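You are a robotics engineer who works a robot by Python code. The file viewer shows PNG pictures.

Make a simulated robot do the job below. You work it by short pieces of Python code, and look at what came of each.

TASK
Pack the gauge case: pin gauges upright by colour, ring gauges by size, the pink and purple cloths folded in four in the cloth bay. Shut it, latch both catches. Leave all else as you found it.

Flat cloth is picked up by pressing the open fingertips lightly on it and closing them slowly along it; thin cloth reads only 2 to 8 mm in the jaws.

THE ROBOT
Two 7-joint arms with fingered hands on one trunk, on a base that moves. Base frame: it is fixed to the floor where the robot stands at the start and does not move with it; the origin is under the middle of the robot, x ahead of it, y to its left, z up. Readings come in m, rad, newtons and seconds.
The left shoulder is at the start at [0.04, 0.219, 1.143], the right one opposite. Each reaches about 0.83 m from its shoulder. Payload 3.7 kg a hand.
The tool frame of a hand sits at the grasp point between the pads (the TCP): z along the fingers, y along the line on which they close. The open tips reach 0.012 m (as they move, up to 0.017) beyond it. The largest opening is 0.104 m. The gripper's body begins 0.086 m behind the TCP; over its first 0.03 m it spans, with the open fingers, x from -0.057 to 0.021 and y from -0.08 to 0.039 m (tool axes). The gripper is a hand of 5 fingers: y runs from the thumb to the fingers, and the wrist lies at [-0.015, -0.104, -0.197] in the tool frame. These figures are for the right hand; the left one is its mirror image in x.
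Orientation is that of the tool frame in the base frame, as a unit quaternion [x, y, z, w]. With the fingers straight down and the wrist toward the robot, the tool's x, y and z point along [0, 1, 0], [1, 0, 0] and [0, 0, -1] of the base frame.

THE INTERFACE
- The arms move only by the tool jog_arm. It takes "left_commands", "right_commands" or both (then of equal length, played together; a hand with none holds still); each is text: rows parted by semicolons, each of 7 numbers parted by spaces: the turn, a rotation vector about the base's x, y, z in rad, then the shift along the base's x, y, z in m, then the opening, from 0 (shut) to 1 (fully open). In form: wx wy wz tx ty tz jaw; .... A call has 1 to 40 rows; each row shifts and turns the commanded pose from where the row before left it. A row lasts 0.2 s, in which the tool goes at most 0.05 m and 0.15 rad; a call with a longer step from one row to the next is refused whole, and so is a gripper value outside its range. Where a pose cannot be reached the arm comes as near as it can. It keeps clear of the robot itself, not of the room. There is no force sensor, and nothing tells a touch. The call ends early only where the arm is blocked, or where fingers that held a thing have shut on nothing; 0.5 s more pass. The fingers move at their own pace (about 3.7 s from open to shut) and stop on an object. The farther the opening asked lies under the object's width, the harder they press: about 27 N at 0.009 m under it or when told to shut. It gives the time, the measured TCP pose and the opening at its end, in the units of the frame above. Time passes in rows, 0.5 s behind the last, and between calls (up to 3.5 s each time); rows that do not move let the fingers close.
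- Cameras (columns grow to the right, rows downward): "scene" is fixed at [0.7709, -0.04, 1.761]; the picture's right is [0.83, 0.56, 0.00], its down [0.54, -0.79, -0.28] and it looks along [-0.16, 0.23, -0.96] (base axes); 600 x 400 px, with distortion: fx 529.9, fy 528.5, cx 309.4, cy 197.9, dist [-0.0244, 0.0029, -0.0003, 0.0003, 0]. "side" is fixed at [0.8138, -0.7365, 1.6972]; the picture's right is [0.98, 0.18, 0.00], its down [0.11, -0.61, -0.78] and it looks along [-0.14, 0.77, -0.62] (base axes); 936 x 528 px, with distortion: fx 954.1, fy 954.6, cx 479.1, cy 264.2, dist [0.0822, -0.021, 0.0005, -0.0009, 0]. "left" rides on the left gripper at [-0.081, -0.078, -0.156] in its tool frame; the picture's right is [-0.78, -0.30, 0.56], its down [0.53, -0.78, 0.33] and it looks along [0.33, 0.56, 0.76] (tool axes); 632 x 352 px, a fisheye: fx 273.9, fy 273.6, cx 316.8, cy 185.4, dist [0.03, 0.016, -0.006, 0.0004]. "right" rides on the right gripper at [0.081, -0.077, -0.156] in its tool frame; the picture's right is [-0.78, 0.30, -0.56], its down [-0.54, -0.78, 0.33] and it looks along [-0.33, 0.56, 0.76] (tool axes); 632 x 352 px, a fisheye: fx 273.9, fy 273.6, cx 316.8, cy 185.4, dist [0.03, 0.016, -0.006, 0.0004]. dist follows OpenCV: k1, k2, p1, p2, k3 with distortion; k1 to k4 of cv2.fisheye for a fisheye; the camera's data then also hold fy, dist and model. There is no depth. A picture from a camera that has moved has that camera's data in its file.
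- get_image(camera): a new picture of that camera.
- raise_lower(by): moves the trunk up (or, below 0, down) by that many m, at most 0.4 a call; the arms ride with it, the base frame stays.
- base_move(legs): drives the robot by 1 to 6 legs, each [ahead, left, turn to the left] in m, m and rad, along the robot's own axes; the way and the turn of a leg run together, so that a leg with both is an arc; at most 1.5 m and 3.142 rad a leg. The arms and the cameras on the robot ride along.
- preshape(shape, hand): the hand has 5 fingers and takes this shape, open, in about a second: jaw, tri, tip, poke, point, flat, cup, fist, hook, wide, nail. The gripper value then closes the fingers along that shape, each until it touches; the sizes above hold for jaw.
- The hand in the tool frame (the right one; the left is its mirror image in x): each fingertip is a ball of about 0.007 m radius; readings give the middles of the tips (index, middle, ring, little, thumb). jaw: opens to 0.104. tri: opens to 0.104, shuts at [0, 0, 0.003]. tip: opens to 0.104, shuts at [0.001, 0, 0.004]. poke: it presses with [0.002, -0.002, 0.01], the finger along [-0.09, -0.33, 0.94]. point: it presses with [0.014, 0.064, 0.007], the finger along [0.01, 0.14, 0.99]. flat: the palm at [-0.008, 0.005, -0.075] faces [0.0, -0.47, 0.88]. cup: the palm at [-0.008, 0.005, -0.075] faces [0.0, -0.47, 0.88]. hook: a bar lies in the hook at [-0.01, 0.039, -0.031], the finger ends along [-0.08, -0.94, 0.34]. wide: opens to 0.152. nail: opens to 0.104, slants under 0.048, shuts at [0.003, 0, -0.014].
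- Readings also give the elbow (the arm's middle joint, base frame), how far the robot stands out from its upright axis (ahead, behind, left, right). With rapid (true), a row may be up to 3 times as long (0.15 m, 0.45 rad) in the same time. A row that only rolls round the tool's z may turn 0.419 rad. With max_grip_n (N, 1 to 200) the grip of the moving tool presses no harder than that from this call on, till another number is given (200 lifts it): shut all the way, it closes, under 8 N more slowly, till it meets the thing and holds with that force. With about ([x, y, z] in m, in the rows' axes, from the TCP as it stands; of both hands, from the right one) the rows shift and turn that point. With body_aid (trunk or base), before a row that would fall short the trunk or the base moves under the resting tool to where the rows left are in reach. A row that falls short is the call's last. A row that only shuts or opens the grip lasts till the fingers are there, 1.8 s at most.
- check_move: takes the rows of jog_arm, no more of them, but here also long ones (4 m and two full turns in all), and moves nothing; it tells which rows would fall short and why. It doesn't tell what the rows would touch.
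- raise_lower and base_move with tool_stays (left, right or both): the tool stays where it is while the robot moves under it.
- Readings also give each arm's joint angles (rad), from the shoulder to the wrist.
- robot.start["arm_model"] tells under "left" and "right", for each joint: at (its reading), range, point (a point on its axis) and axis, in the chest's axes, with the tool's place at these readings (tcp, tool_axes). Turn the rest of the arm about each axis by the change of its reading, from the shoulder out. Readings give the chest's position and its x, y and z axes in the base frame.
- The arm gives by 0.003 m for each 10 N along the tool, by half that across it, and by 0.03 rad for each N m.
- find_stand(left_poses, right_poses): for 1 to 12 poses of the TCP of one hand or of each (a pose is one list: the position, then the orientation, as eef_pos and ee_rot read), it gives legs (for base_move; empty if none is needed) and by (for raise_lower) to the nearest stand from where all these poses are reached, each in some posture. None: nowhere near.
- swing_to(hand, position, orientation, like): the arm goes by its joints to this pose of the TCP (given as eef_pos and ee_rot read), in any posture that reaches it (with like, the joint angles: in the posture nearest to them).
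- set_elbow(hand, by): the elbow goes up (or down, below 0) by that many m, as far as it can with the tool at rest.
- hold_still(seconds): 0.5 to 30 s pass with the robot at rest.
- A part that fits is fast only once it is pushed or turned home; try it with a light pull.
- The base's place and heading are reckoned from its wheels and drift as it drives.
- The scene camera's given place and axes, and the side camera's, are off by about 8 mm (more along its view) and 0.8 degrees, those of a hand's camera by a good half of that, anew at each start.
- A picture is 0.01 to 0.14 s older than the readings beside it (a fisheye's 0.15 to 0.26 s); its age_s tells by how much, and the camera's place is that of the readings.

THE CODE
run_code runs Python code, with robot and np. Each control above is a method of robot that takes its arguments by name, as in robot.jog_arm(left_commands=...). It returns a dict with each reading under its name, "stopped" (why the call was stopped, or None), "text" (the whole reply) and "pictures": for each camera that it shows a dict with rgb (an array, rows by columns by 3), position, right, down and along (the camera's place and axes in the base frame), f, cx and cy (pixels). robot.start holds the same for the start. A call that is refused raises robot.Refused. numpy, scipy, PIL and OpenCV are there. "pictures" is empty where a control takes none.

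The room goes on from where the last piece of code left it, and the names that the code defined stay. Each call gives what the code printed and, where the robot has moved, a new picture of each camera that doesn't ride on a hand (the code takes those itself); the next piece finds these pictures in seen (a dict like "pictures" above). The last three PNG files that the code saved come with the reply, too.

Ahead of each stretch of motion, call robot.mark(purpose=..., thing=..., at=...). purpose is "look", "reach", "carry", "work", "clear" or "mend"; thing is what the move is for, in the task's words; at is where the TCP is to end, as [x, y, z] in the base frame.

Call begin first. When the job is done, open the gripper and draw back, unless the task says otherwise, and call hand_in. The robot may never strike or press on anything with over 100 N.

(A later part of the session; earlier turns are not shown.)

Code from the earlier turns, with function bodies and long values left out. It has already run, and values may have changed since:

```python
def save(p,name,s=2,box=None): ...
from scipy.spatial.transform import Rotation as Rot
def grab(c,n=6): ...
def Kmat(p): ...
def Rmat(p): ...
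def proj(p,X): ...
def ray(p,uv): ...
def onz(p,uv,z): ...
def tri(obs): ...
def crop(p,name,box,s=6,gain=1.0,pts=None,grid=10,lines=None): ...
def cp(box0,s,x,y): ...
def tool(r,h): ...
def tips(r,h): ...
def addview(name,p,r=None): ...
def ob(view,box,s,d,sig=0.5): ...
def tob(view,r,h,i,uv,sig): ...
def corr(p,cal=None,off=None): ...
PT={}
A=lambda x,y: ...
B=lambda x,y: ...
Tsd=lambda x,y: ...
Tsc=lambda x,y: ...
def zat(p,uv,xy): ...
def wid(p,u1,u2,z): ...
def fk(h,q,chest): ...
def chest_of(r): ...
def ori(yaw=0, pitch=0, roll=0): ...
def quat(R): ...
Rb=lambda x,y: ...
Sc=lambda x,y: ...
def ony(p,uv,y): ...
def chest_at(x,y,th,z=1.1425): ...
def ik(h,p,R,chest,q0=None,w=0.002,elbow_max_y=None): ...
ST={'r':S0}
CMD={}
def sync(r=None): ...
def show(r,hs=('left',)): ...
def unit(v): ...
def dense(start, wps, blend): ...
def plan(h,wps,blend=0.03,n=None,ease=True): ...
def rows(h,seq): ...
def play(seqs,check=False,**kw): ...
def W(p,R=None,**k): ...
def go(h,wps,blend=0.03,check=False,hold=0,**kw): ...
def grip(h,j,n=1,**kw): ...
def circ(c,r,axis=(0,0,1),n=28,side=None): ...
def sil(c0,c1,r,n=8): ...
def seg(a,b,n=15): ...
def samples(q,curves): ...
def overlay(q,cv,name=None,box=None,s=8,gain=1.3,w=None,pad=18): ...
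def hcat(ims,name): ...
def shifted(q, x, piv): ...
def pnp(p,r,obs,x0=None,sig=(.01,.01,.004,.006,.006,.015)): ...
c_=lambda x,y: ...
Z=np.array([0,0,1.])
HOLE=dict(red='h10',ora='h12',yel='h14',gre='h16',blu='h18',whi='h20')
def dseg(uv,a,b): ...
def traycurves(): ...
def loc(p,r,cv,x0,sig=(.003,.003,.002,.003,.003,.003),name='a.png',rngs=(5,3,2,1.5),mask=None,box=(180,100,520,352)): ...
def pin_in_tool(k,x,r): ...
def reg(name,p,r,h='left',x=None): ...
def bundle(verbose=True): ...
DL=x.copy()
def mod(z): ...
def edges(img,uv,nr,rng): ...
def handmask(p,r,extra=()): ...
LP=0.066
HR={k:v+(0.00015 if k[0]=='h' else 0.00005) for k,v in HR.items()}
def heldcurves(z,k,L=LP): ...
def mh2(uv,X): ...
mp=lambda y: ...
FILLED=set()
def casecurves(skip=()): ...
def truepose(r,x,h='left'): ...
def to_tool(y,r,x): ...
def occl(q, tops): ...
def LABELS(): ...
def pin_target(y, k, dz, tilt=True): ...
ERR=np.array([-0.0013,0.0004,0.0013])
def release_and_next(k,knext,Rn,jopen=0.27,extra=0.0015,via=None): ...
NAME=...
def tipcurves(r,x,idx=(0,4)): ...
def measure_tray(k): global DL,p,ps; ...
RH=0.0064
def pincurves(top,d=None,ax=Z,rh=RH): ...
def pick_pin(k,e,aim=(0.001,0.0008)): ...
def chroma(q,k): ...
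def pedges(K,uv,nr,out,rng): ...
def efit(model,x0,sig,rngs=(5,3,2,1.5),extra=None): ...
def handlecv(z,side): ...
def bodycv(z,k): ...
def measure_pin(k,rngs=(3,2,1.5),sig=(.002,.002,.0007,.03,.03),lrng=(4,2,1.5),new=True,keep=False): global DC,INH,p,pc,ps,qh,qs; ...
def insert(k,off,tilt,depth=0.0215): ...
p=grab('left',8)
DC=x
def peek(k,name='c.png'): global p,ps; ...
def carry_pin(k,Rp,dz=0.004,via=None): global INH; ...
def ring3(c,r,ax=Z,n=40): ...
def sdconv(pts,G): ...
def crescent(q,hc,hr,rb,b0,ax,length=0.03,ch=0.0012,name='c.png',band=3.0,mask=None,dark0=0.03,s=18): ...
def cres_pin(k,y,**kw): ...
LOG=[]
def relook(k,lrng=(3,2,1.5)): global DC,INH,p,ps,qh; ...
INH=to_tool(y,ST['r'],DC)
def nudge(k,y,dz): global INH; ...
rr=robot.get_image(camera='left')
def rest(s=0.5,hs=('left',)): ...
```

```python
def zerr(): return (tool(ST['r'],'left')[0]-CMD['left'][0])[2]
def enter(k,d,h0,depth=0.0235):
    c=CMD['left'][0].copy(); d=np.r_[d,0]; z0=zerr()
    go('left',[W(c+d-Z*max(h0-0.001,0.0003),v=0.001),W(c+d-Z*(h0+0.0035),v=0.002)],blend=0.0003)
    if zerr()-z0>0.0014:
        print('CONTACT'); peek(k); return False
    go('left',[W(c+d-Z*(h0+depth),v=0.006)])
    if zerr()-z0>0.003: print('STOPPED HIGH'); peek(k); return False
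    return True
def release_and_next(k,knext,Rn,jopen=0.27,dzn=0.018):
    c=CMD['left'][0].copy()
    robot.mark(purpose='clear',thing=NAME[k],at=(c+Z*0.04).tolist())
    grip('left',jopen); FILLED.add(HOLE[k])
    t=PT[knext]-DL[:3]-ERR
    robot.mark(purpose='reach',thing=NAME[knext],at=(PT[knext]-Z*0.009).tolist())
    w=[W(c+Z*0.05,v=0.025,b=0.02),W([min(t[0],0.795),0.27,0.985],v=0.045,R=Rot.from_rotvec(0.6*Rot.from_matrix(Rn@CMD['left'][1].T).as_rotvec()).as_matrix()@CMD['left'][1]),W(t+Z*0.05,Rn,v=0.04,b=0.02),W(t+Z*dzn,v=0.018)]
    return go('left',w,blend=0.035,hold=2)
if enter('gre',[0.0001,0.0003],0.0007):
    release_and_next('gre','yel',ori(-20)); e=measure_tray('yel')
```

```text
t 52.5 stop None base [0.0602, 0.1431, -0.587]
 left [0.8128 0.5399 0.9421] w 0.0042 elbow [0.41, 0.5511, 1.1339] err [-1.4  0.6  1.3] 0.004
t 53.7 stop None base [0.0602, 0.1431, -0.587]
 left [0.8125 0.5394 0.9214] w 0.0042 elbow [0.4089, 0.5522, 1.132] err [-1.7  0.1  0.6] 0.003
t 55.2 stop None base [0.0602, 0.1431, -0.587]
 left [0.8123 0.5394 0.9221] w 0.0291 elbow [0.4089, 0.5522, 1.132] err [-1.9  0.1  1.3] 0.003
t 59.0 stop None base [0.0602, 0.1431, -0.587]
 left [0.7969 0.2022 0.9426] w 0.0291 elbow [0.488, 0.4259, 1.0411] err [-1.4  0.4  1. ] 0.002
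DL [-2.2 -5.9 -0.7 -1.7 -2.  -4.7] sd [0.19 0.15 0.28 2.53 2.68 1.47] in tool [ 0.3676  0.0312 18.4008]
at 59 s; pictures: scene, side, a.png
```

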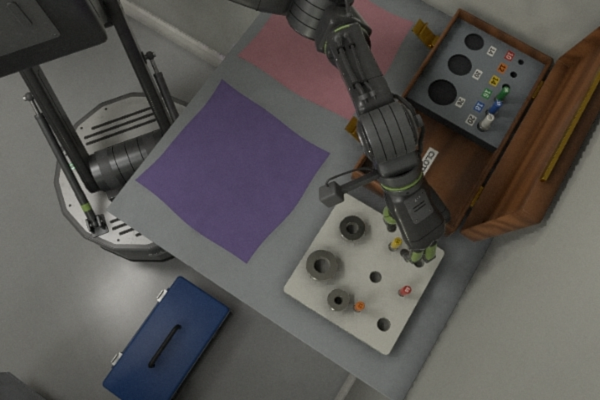

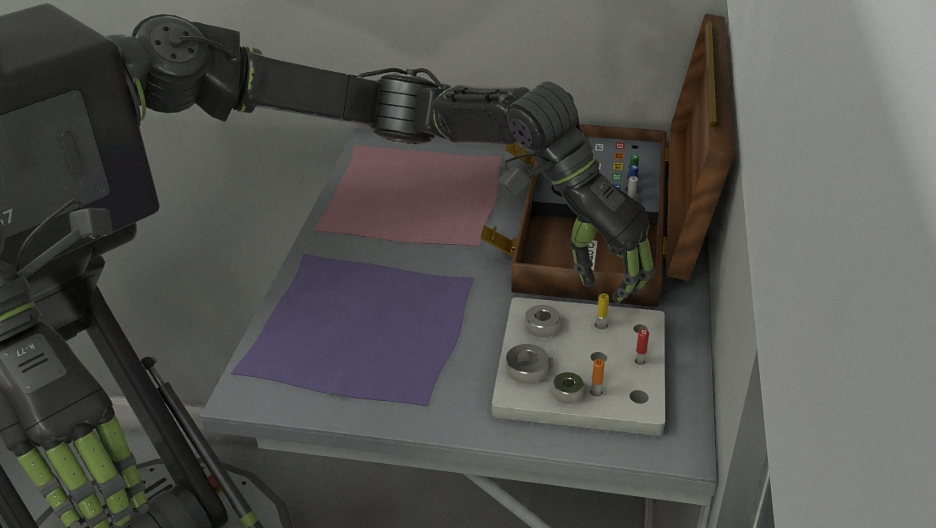

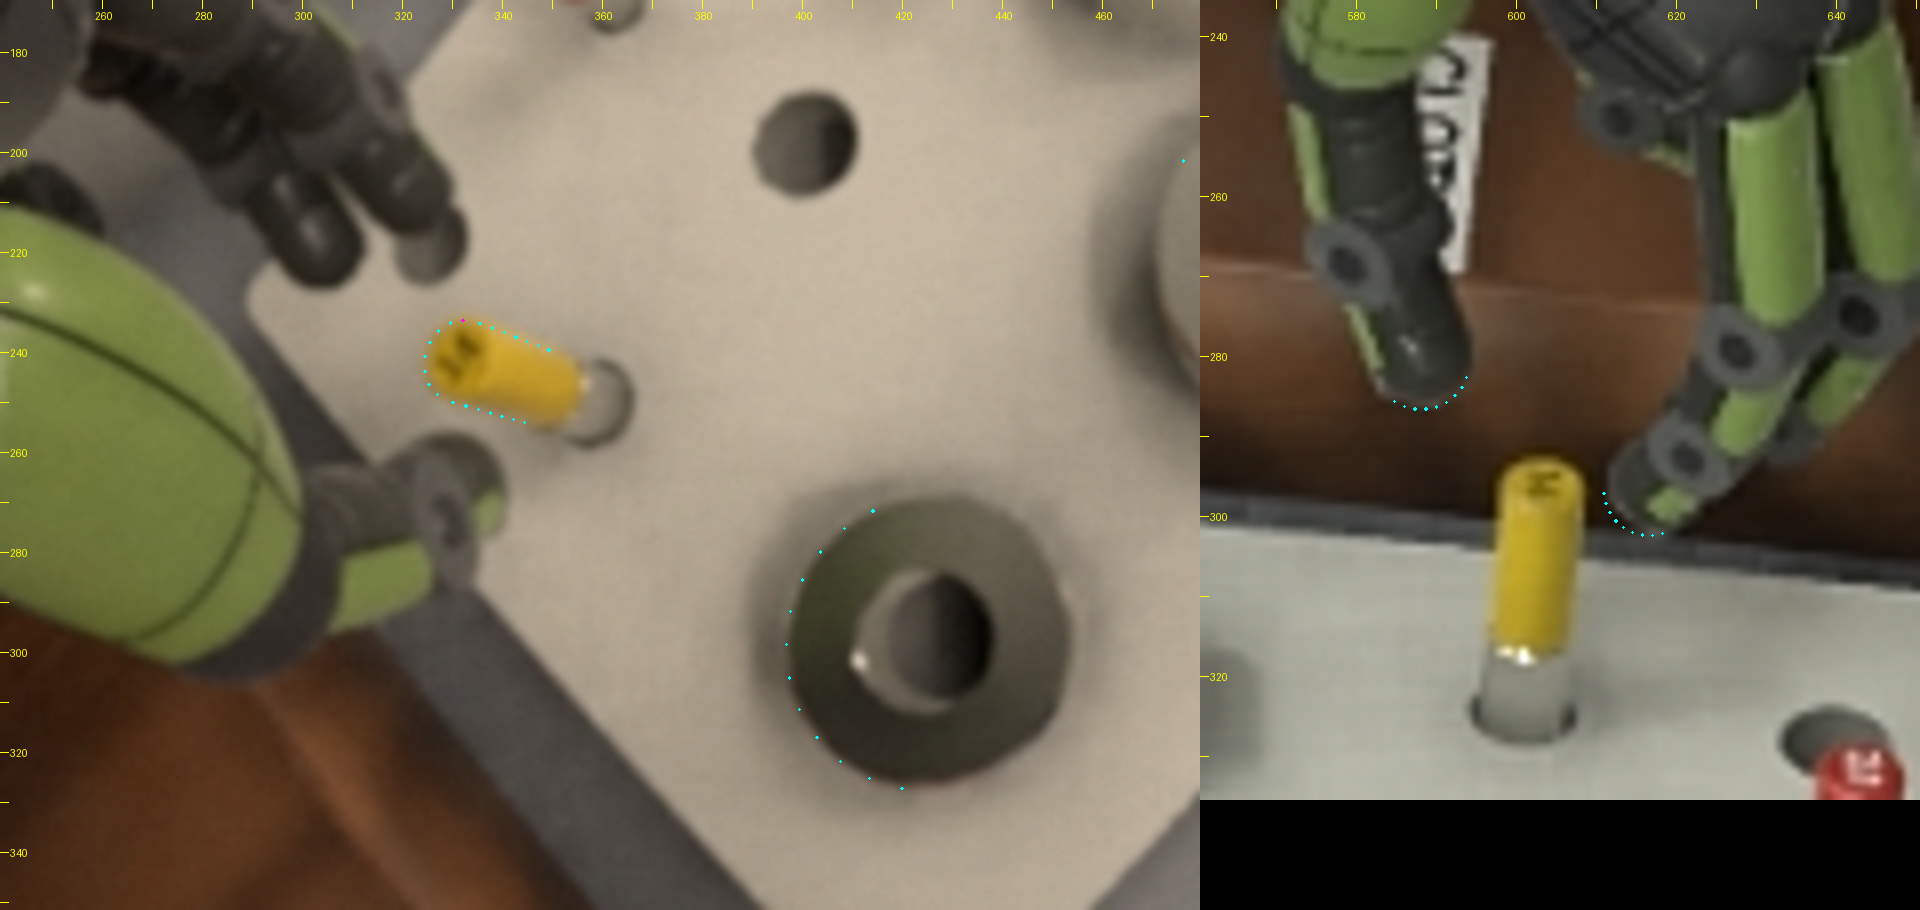

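```python
DC[3:]=[-0.004,0.003,-0.0047]
def carry_pin(k,Rp,dz=0.003,via=None,bias=(0.0016,-0.0010),tb=(-0.022,0.01)):
    global INH
    r=ST['r']; c=CMD['left'][0].copy(); P,R=truepose(r,DL); Rc=CMD['left'][1]
    b=R.T@(PT[k]-Z*LP-P); INH=(b+[bias[0],bias[1],0.0003],unit(R.T@Z+[tb[0],tb[1],0])); print('inh',INH)
    Rp=Rot.from_rotvec(np.cross(Rot.from_rotvec(DC[3:]).apply(Rp@INH[1]),Z)).as_matrix()@Rp
    t=PT[HOLE[k]]+Z*dz-Rot.from_rotvec(DC[3:]).apply(Rp@INH[0])-DC[:3]-ERR
    robot.mark(purpose='carry',thing=NAME[k],at=(t-Z*(dz+0.022)).tolist())
    H=c[2]+0.09; Rm=Rot.from_rotvec(0.35*Rot.from_matrix(Rp@Rc.T).as_rotvec()).as_matrix()@Rc
    via=via or [0.80,max(0.24,c[1]+0.06)]
    w=[W(c+Z*0.025,v=0.01,b=0.003),W([c[0],c[1],H-0.003],v=0.03,b=0.018),W(list(via)+[H],Rm,v=0.045,b=0.03),W([t[0],t[1],H],Rp,v=0.045,b=0.018),W(t,v=0.02)]
    return go('left',w,blend=0.035,hold=3)
pick_pin('yel',e); carry_pin('yel',ori(0,0)); print(ST['r']['left_fingertips'])
y=relook('yel'); INH=to_tool(y,ST['r'],DC)
y2=measure_pin('yel',sig=(.0004,.0004,.0005,.03,.03),rngs=(2,1.5))
```

```text
t 60.2 stop None base [0.0602, 0.1431, -0.587]
 left [0.796  0.2023 0.9149] w 0.0230 elbow [0.4821, 0.4299, 1.0311] err [-1.4  0.9  0.7] 0.002
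t 61.9 stop None base [0.0602, 0.1431, -0.587]
 left [0.7961 0.202  0.915 ] w 0.0057 elbow [0.4821, 0.429, 1.0311] err [-1.3  0.6  0.8] 0.002
[[-0.01, 0.0095, 0.0043], [0.009, 0.0089, 0.0045], [0.025, -0.0077, -0.0618], [0.035, -0.0078, -0.0667], [0.0, -0.0104, 0.0031]]
inh (array([ 0.0025, -0.0003,  0.0571]), array([-0.0245,  0.0113, -0.9996]))
t 66.9 stop None base [0.0602, 0.1431, -0.587]
 left [0.8107 0.5717 0.9487] w 0.0041 elbow [0.4108, 0.5501, 1.1301] err [-2.   0.3  1.8] 0.006
[[-0.0081, 0.0097, 0.0041], [0.009, 0.0089, 0.0045], [0.026, -0.004, -0.0652], [0.0368, -0.0051, -0.0706], [0.0005, -0.0103, 0.003]]
DC [ 2.2 -5.9 -3.7 -5.9  3.4 -4.6] predicted [-0.34 -0.05  3.33] [0.002 0.003 1.   ]
crescent offset [ 0.46 -2.77  3.33] hole shift [0.11 0.78] blur 0.94 rms 1.25
DC [ 2.3 -5.8 -4.  -8.2  4.1 -5.5] 
offset [ 0.58 -2.84  3.52] tilt [0.008 0.015] sd [ 0.26  0.31  0.4   6.71 10.04] inh (array([-0.0002,  0.0005,  0.0568]), array([-0.0143,  0.0161, -0.9998])) at grip [-0.001   0.0014  0.0028]
at 67 s; pictures: scene, side, c.png, b.png
```

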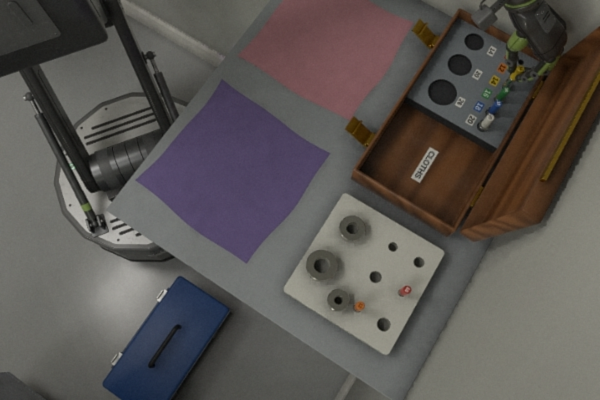

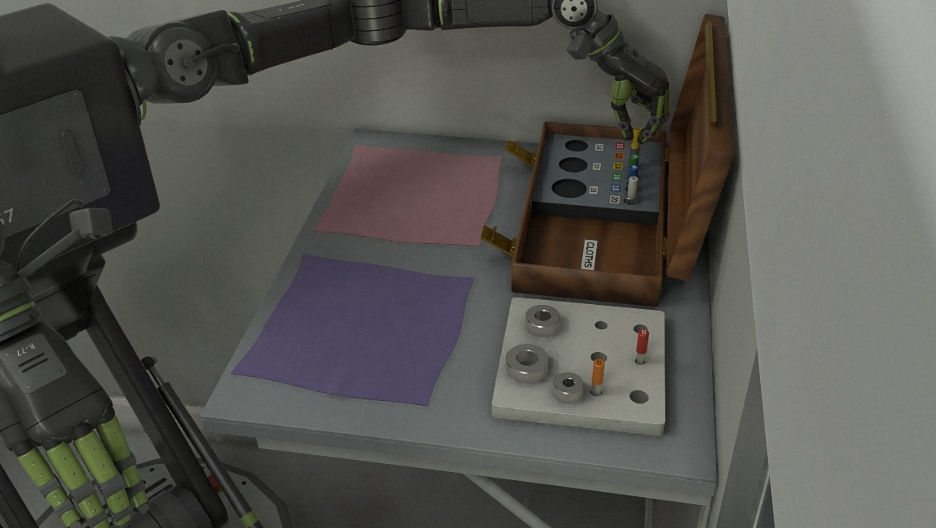

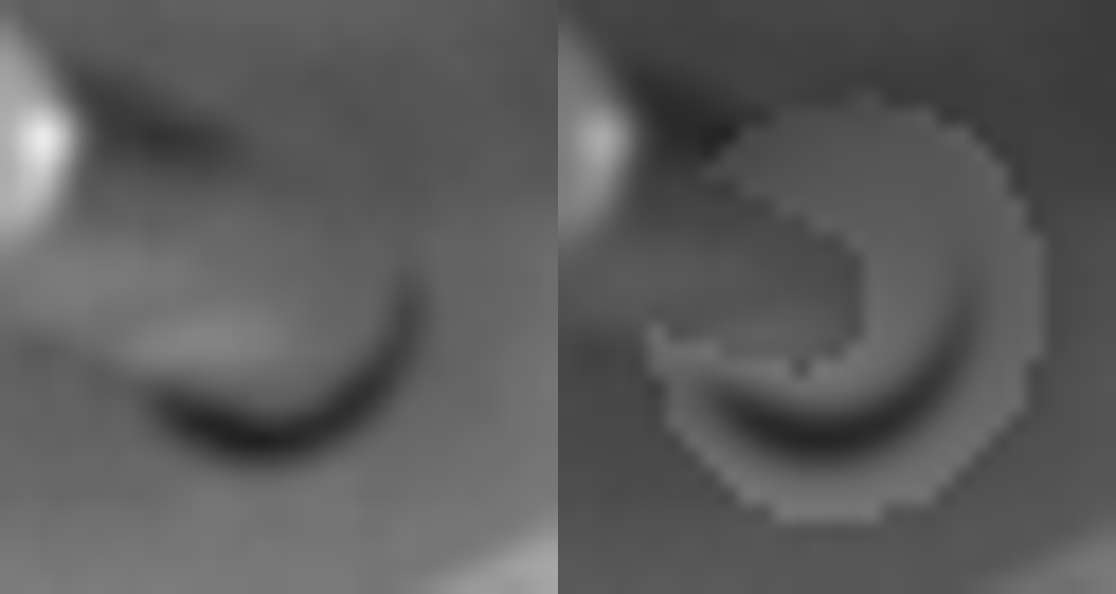

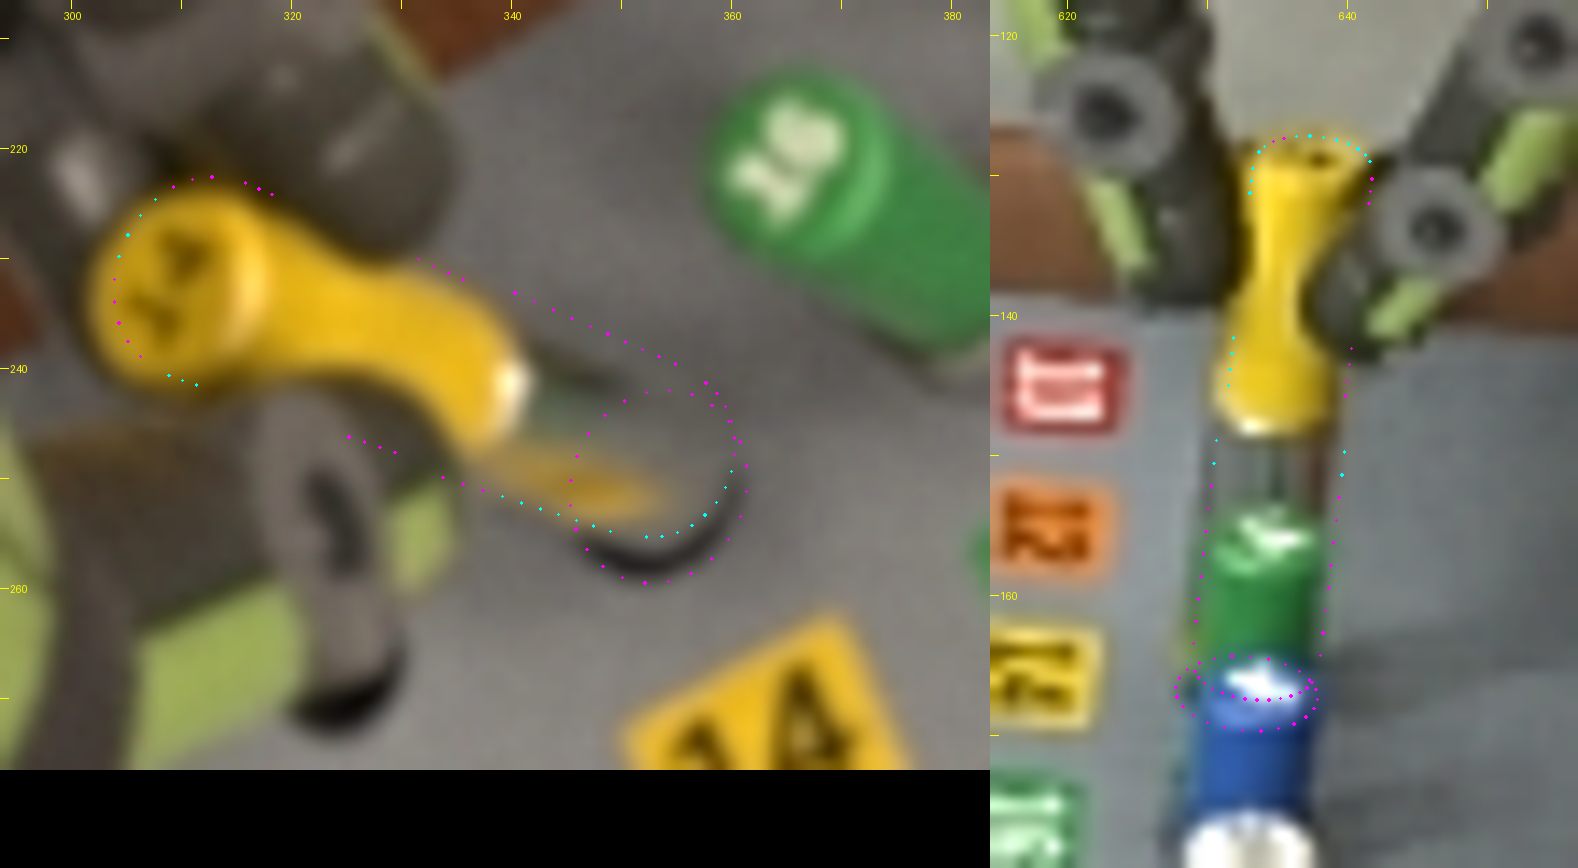

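```python
DC[3:]=[-0.005,0.003,-0.0047]
def nudge(k,d):
    global INH
    go('left',[W(CMD['left'][0]+np.array(d)/1000,v=0.0015)],hold=3); return relook(k)
INH=to_tool(np.r_[PT['h14']+[0.0005,-0.002,0.0033],0.005,0.01],ST['r'],DC)
y=nudge('yel',(-0.4,2.5,-2.0))
```

```text
t 68.1 stop None base [0.0602, 0.1431, -0.587]
 left [0.8111 0.574  0.9459] w 0.0042 elbow [0.4123, 0.5489, 1.127] err [-1.2  0.1  1. ] 0.007
DC [ 1.5 -5.9 -3.8 -8.   4.1 -5.6] predicted [-0.07  0.07  0.7 ] [0.009 0.013 1.   ]
crescent offset [ 0.35 -0.08  0.7 ] hole shift [0.38 0.21] blur 1.11 rms 1.75
at 68 s; pictures: scene, side, c.png
```

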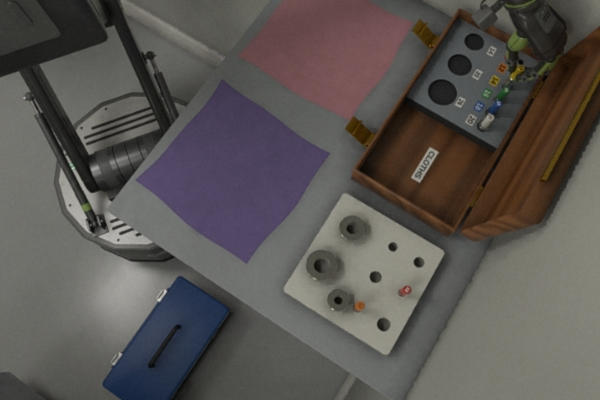

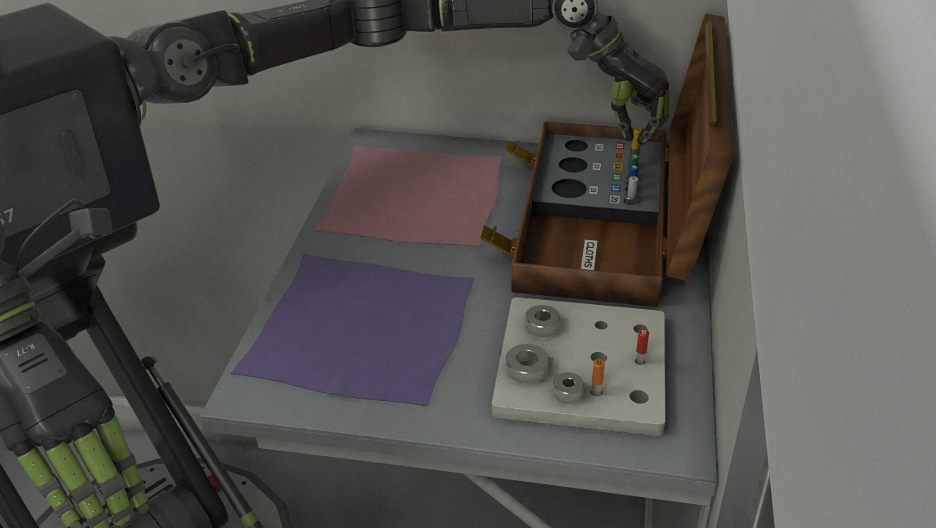

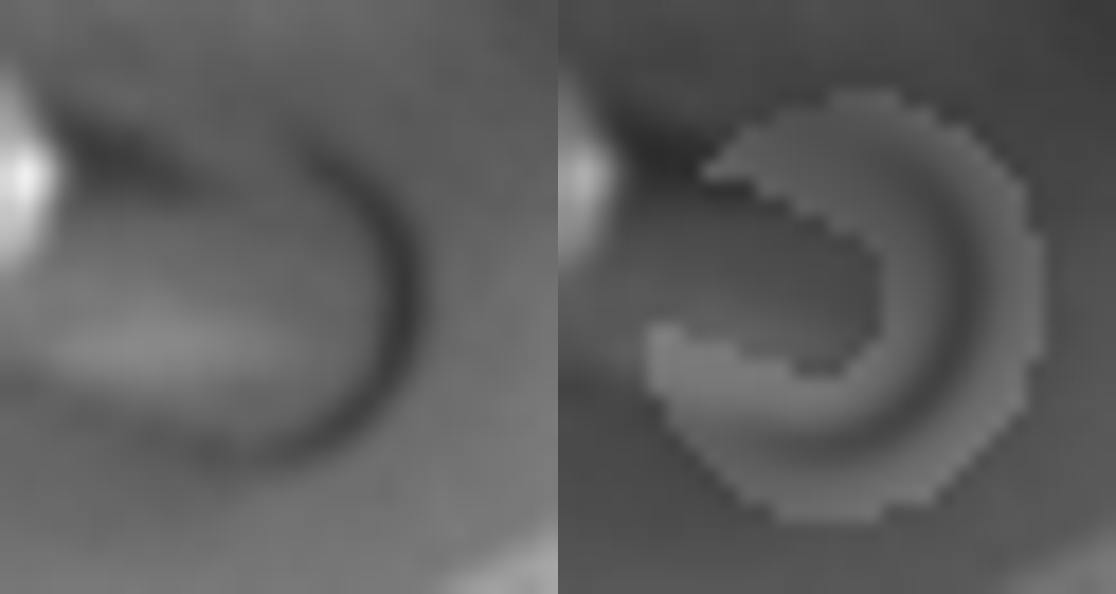

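```python
if enter('yel',[-0.0002,0.0001],0.0007):
    release_and_next('yel','ora',ori(-20,0,15)); e=measure_tray('ora')
```

```text
t 69.2 stop None base [0.0602, 0.1431, -0.587]
 left [0.8106 0.5744 0.9427] w 0.0047 elbow [0.412, 0.5501, 1.128] err [-1.5  0.4  2. ] 0.006
t 70.6 stop None base [0.0602, 0.1431, -0.587]
 left [0.811  0.5748 0.928 ] w 0.0047 elbow [0.4122, 0.5489, 1.124] err [-1.1  0.8  7.3] 0.005
STOPPED HIGH
at 71 s; pictures: scene, side, c.png
```

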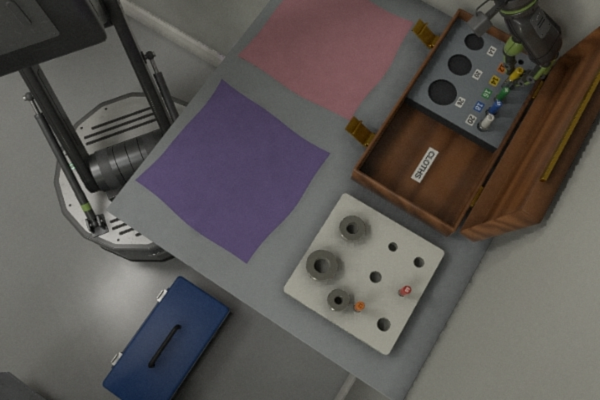

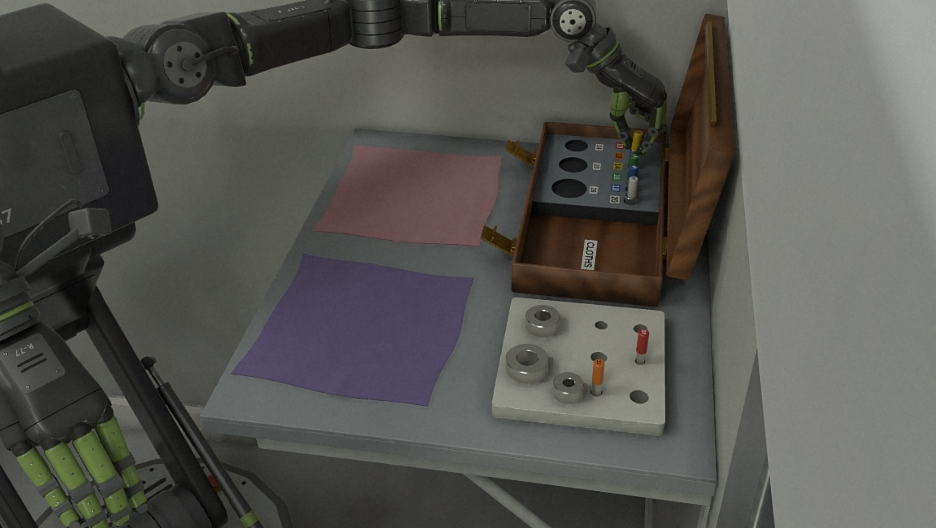

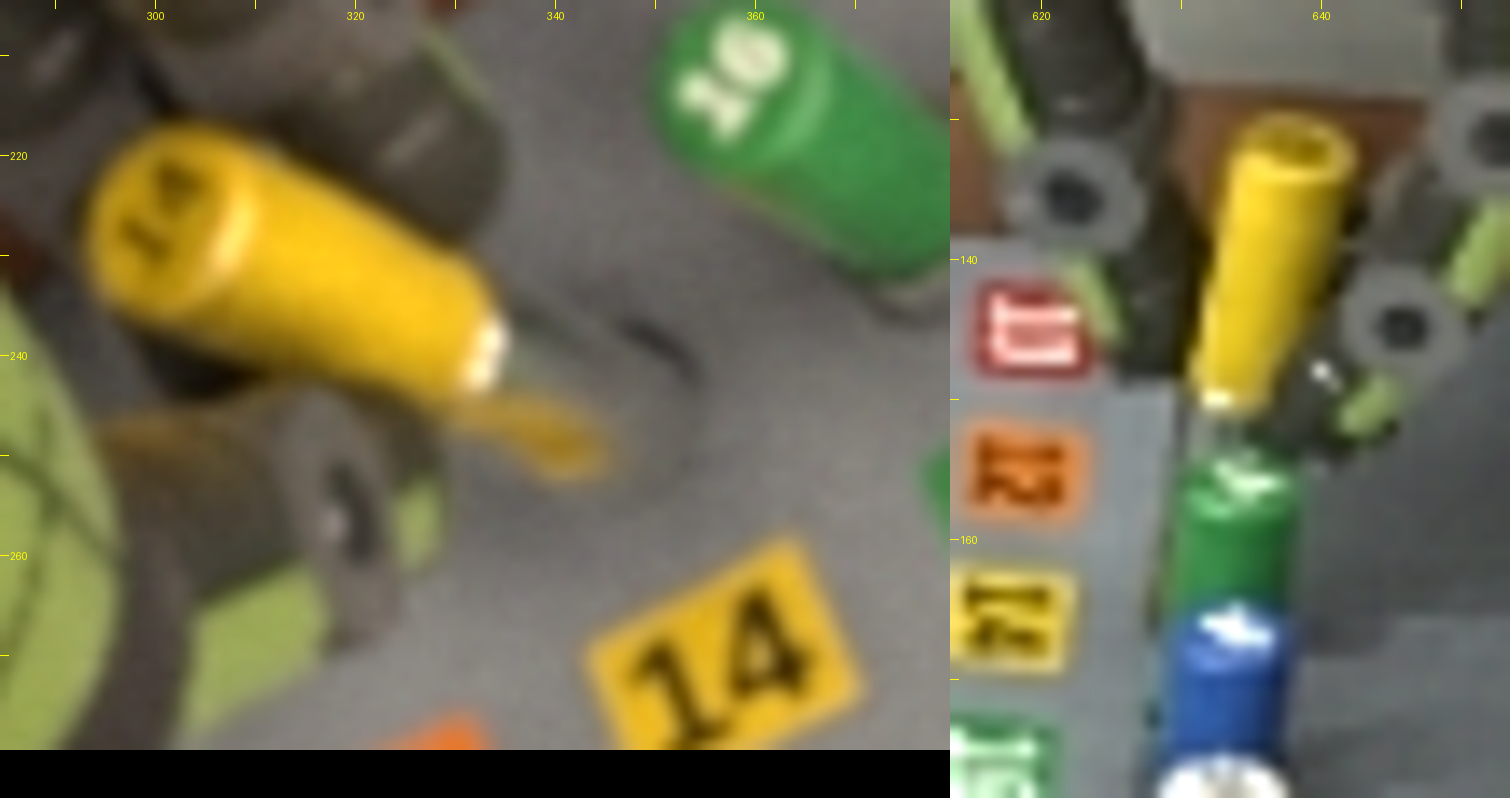

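```python
robot.mark(purpose='mend',thing='yellow pin gauge',at=(CMD['left'][0]+Z*0.008).tolist())
r=go('left',[W(CMD['left'][0]+Z*0.0085,v=0.004)],hold=2); print(r['left_fingertips'])
p=grab('left',8); ps=grab('side',8); pc=grab('scene',8)
hcat([crop(corr(p),None,(280,205,375,275),11,1.9),crop(corr(ps),None,(615,118,657,180),14,2.2)],'a.png')
crop(corr(pc),'c.png',(485,50,545,105),14,2.2)
```

```text
t 72.0 stop None base [0.0602, 0.1431, -0.587]
 left [0.8108 0.5739 0.9303] w 0.0035 elbow [0.4109, 0.5501, 1.1259] err [-1.3 -0.1  1.1] 0.006
[[-0.0086, 0.0096, 0.0043], [0.0092, 0.0053, 0.002], [0.026, -0.004, -0.0652], [0.0368, -0.0051, -0.0706], [-0.0015, -0.01, 0.0035]]
at 72 s; pictures: scene, side, a.png, c.png
```

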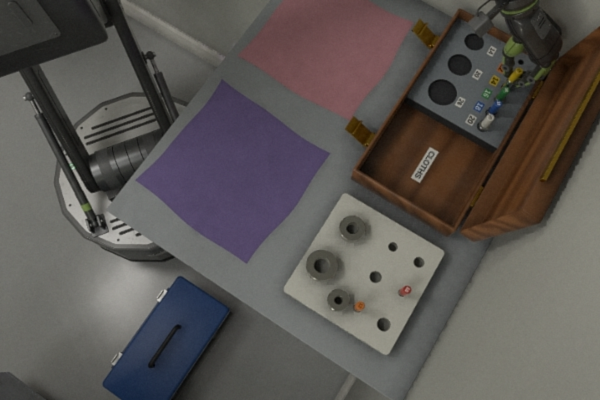

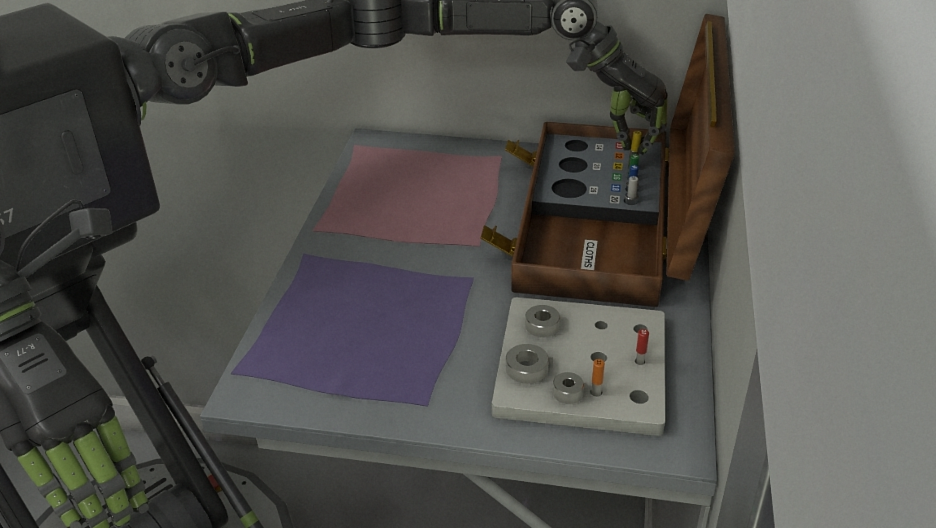

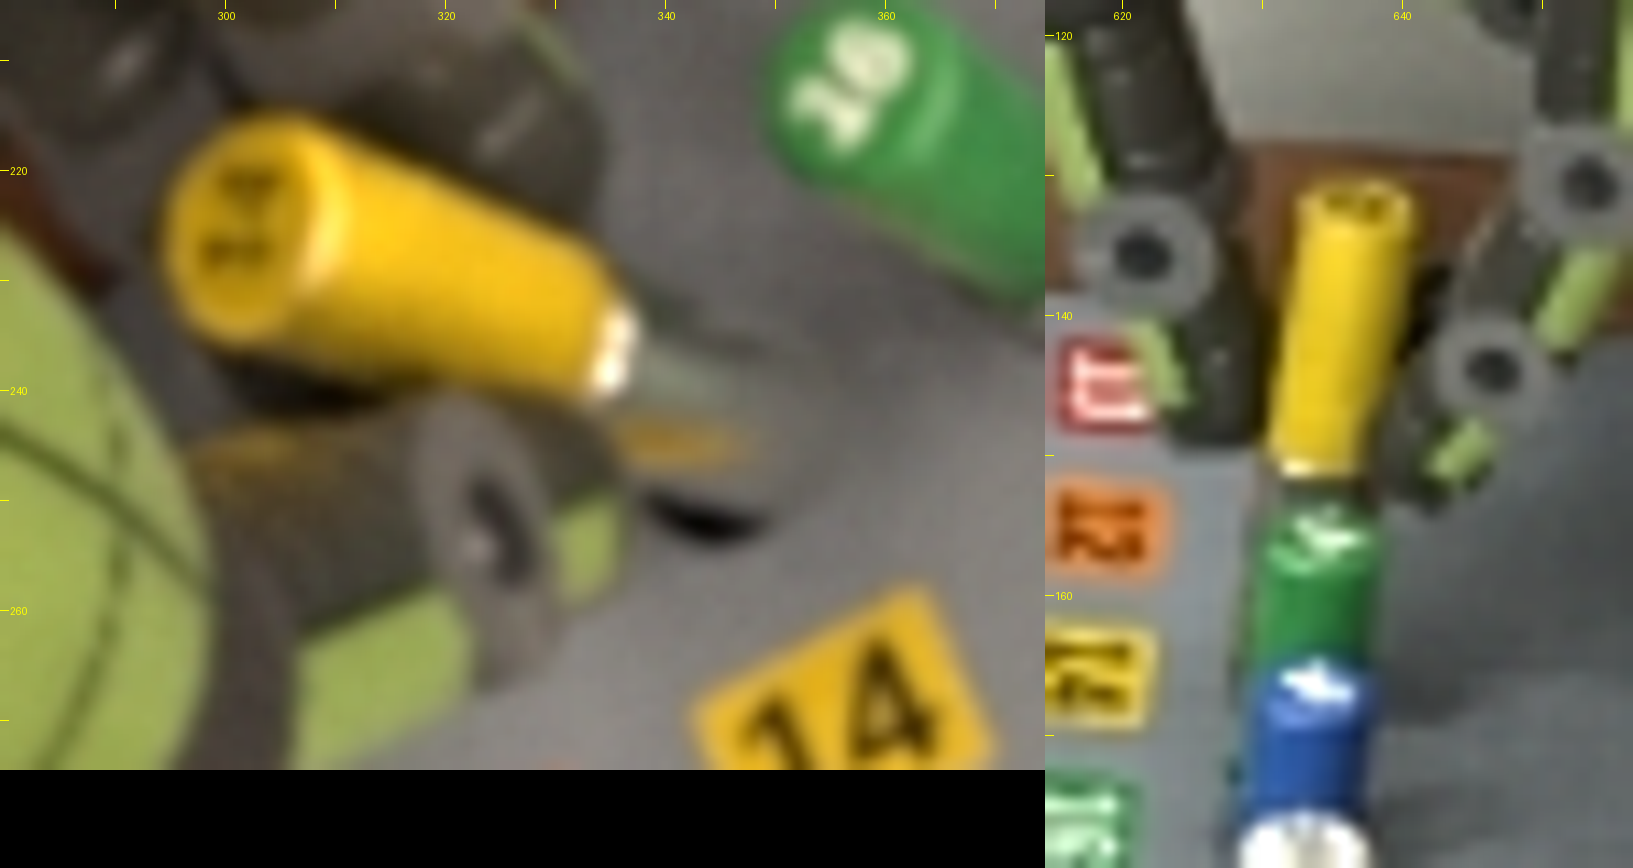

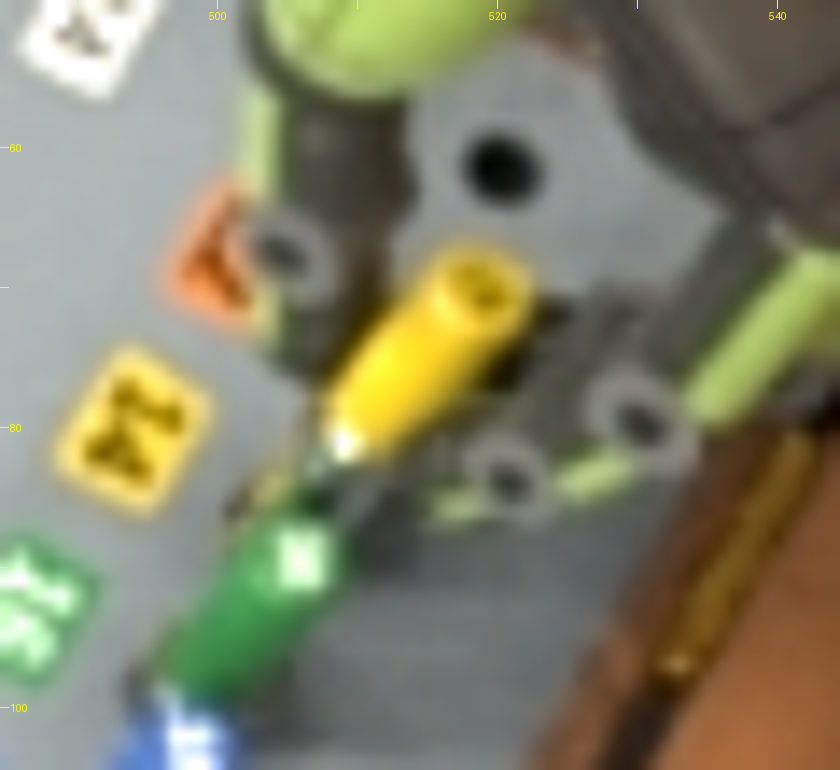

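```python
q=corr(p); piv=tool(r,'left')[0]; qs=corr(ps); qc=corr(pc)
x=loc(p,r,casecurves(['h14']),DC,(.002,.002,.0007,.003,.003,.003),name=None,rngs=(3,2,1.5)); DC=x; qh=shifted(q,x,piv)
top,res=tri([(qh,cp((280,205),11,250,226)),(qs,cp((615,118),14,1355-1045,205)),(qc,cp((485,50),14,478,290))]); print(top-PT['h14'],res)
def full_handle(z):
    ax=unit([z[3],z[4],1]); top=z[:3]+ax*LP
    return [circ(top-ax*.0008,RH-.0002,ax,24,'far'),sil(top-ax*.002,top-ax*.029,RH,12)]
def ms(uv,X): return (uv[:,1]<152)*1.0
def mh_(uv,X): return 1.0*~((uv[:,0]>315)&(uv[:,1]>236))
y,s_,tg=efit(lambda y:[(qh,full_handle(y),mh_,'yel'),(qs,full_handle(y),ms,'yel'),(qc,full_handle(y),None,'yel')],np.r_[top-Z*LP,0,0],(.003,.003,.001,.05,.05),(2.5,2,1.5))
print((y[:3]-PT['h14'])*1000,y[3:],s_*1000)
hcat([overlay(qh,full_handle(y)+bodycv(y,'yel')+[circ(PT['h14'],HR['h14'])],None,(280,205,375,275),11,1.9),overlay(qs,full_handle(y)+bodycv(y,'yel'),None,(615,118,657,180),14,2.2)],'a.png')
o=cres_pin('yel',y,mask=handmask(p,r))
```

```text
loc [ 1.5 -6.2 -3.4 -6.8  4.7 -5.8] sd [0.19 0.23 0.4  2.68 2.83 2.04]
[ 0.0004 -0.0022  0.0639] [array([0.6, 0.2]), array([ 0.2, -0.1]), array([ 0. , -0.1])]
[ 0.2672 -2.9677 -1.8148] [0.0086 0.0187] [ 1.0121  1.1099  0.3746 18.3384 20.04  ]
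crescent offset [ 0.36 -5.04 -1.81] hole shift [0.2  0.97] blur 0.95 rms 1.06
at 72 s; pictures: a.png, c.png
```

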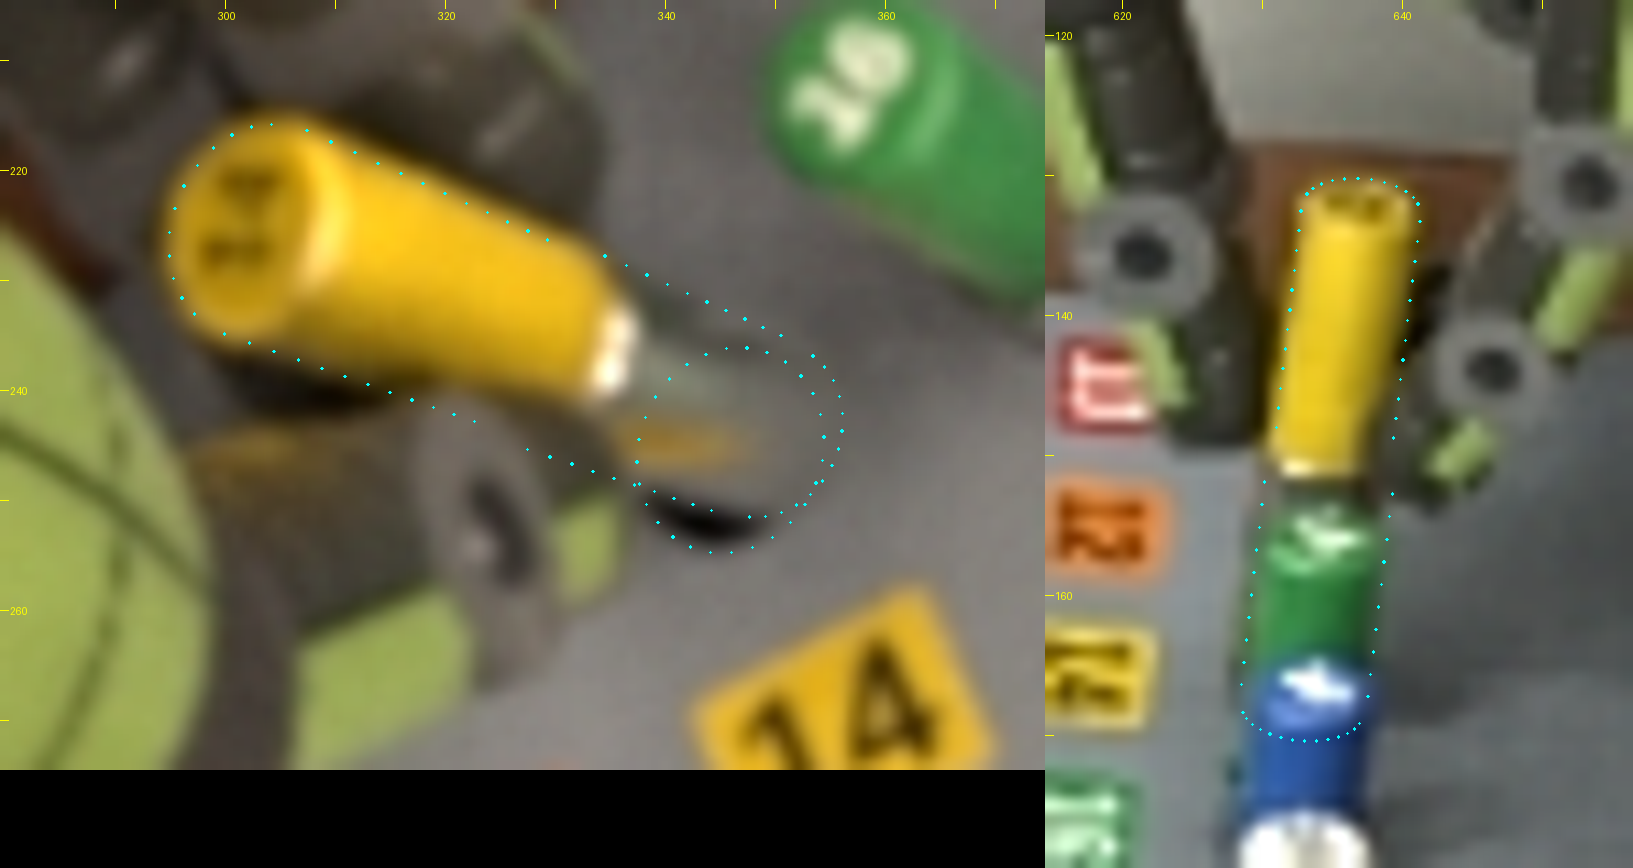

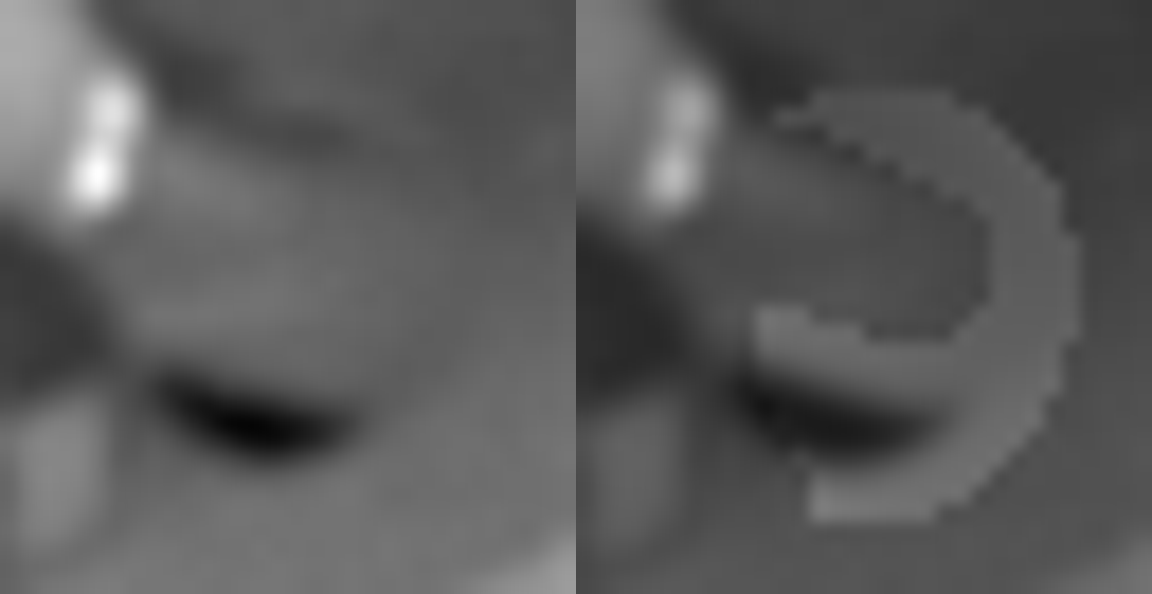

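```python
LP=0.0638
INH=to_tool(np.r_[PT['h14']+[0.0003,-0.0037,0.0001],0.003,0.022],ST['r'],DC)
c=CMD['left'][0].copy()
go('left',[W(c+Z*0.002,v=0.002),W(c+[-0.0002,0.0037,0.002],v=0.002)],blend=0.0005,hold=3); print(ST['r']['left_fingertips'])
y=relook('yel'); ps=grab('side',8); pc=grab('scene',8); qs=corr(ps); qc=corr(pc)
def fit_handle(k,y0,vmax):
    ms=lambda uv,X:(uv[:,1]<vmax)*1.0
    y,s_,tg=efit(lambda y:[(qh,full_handle(y),mh_,k),(qs,full_handle(y),ms,k),(qc,full_handle(y),None,k)],y0,(.002,.002,.001,.03,.03),(2,1.5,1.5))
    ax=unit([y[3],y[4],1]); print('bottom',(y[:3]-PT[HOLE[k]])*1000,'top',(y[:3]+ax*LP-PT[HOLE[k]])*1000,y[3:]); return y
y2=fit_handle('yel',y,150)
hcat([overlay(qh,full_handle(y2)+bodycv(y2,'yel')+[circ(PT['h14'],HR['h14'])],None,(280,205,375,275),11,1.9),overlay(qs,full_handle(y2)+bodycv(y2,'yel'),None,(615,118,657,180),14,2.2)],'a.png')
```

```text
t 73.5 stop None base [0.0602, 0.1431, -0.587]
 left [0.8103 0.5773 0.9327] w 0.0030 elbow [0.4109, 0.5501, 1.1259] err [-1.6 -0.4  1.5] 0.006
[[-0.0086, 0.0096, 0.0043], [0.0092, 0.0053, 0.002], [0.0253, -0.0044, -0.0643], [0.0361, -0.0063, -0.0708], [-0.0011, -0.0104, 0.0034]]
DC [ 1.6 -6.2 -3.4 -7.6  4.6 -5.9] predicted [-0.06 -0.27  2.53] [0.003 0.023 1.   ]
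crescent offset [-1.38 -1.82  2.53] hole shift [0.66 0.69] blur 1.52 rms 1.3
bottom [-0.9329  0.157   2.6795] top [-0.1552  2.1857 66.4425] [0.0122 0.0318]
at 74 s; pictures: scene, side, c.png, a.png
```

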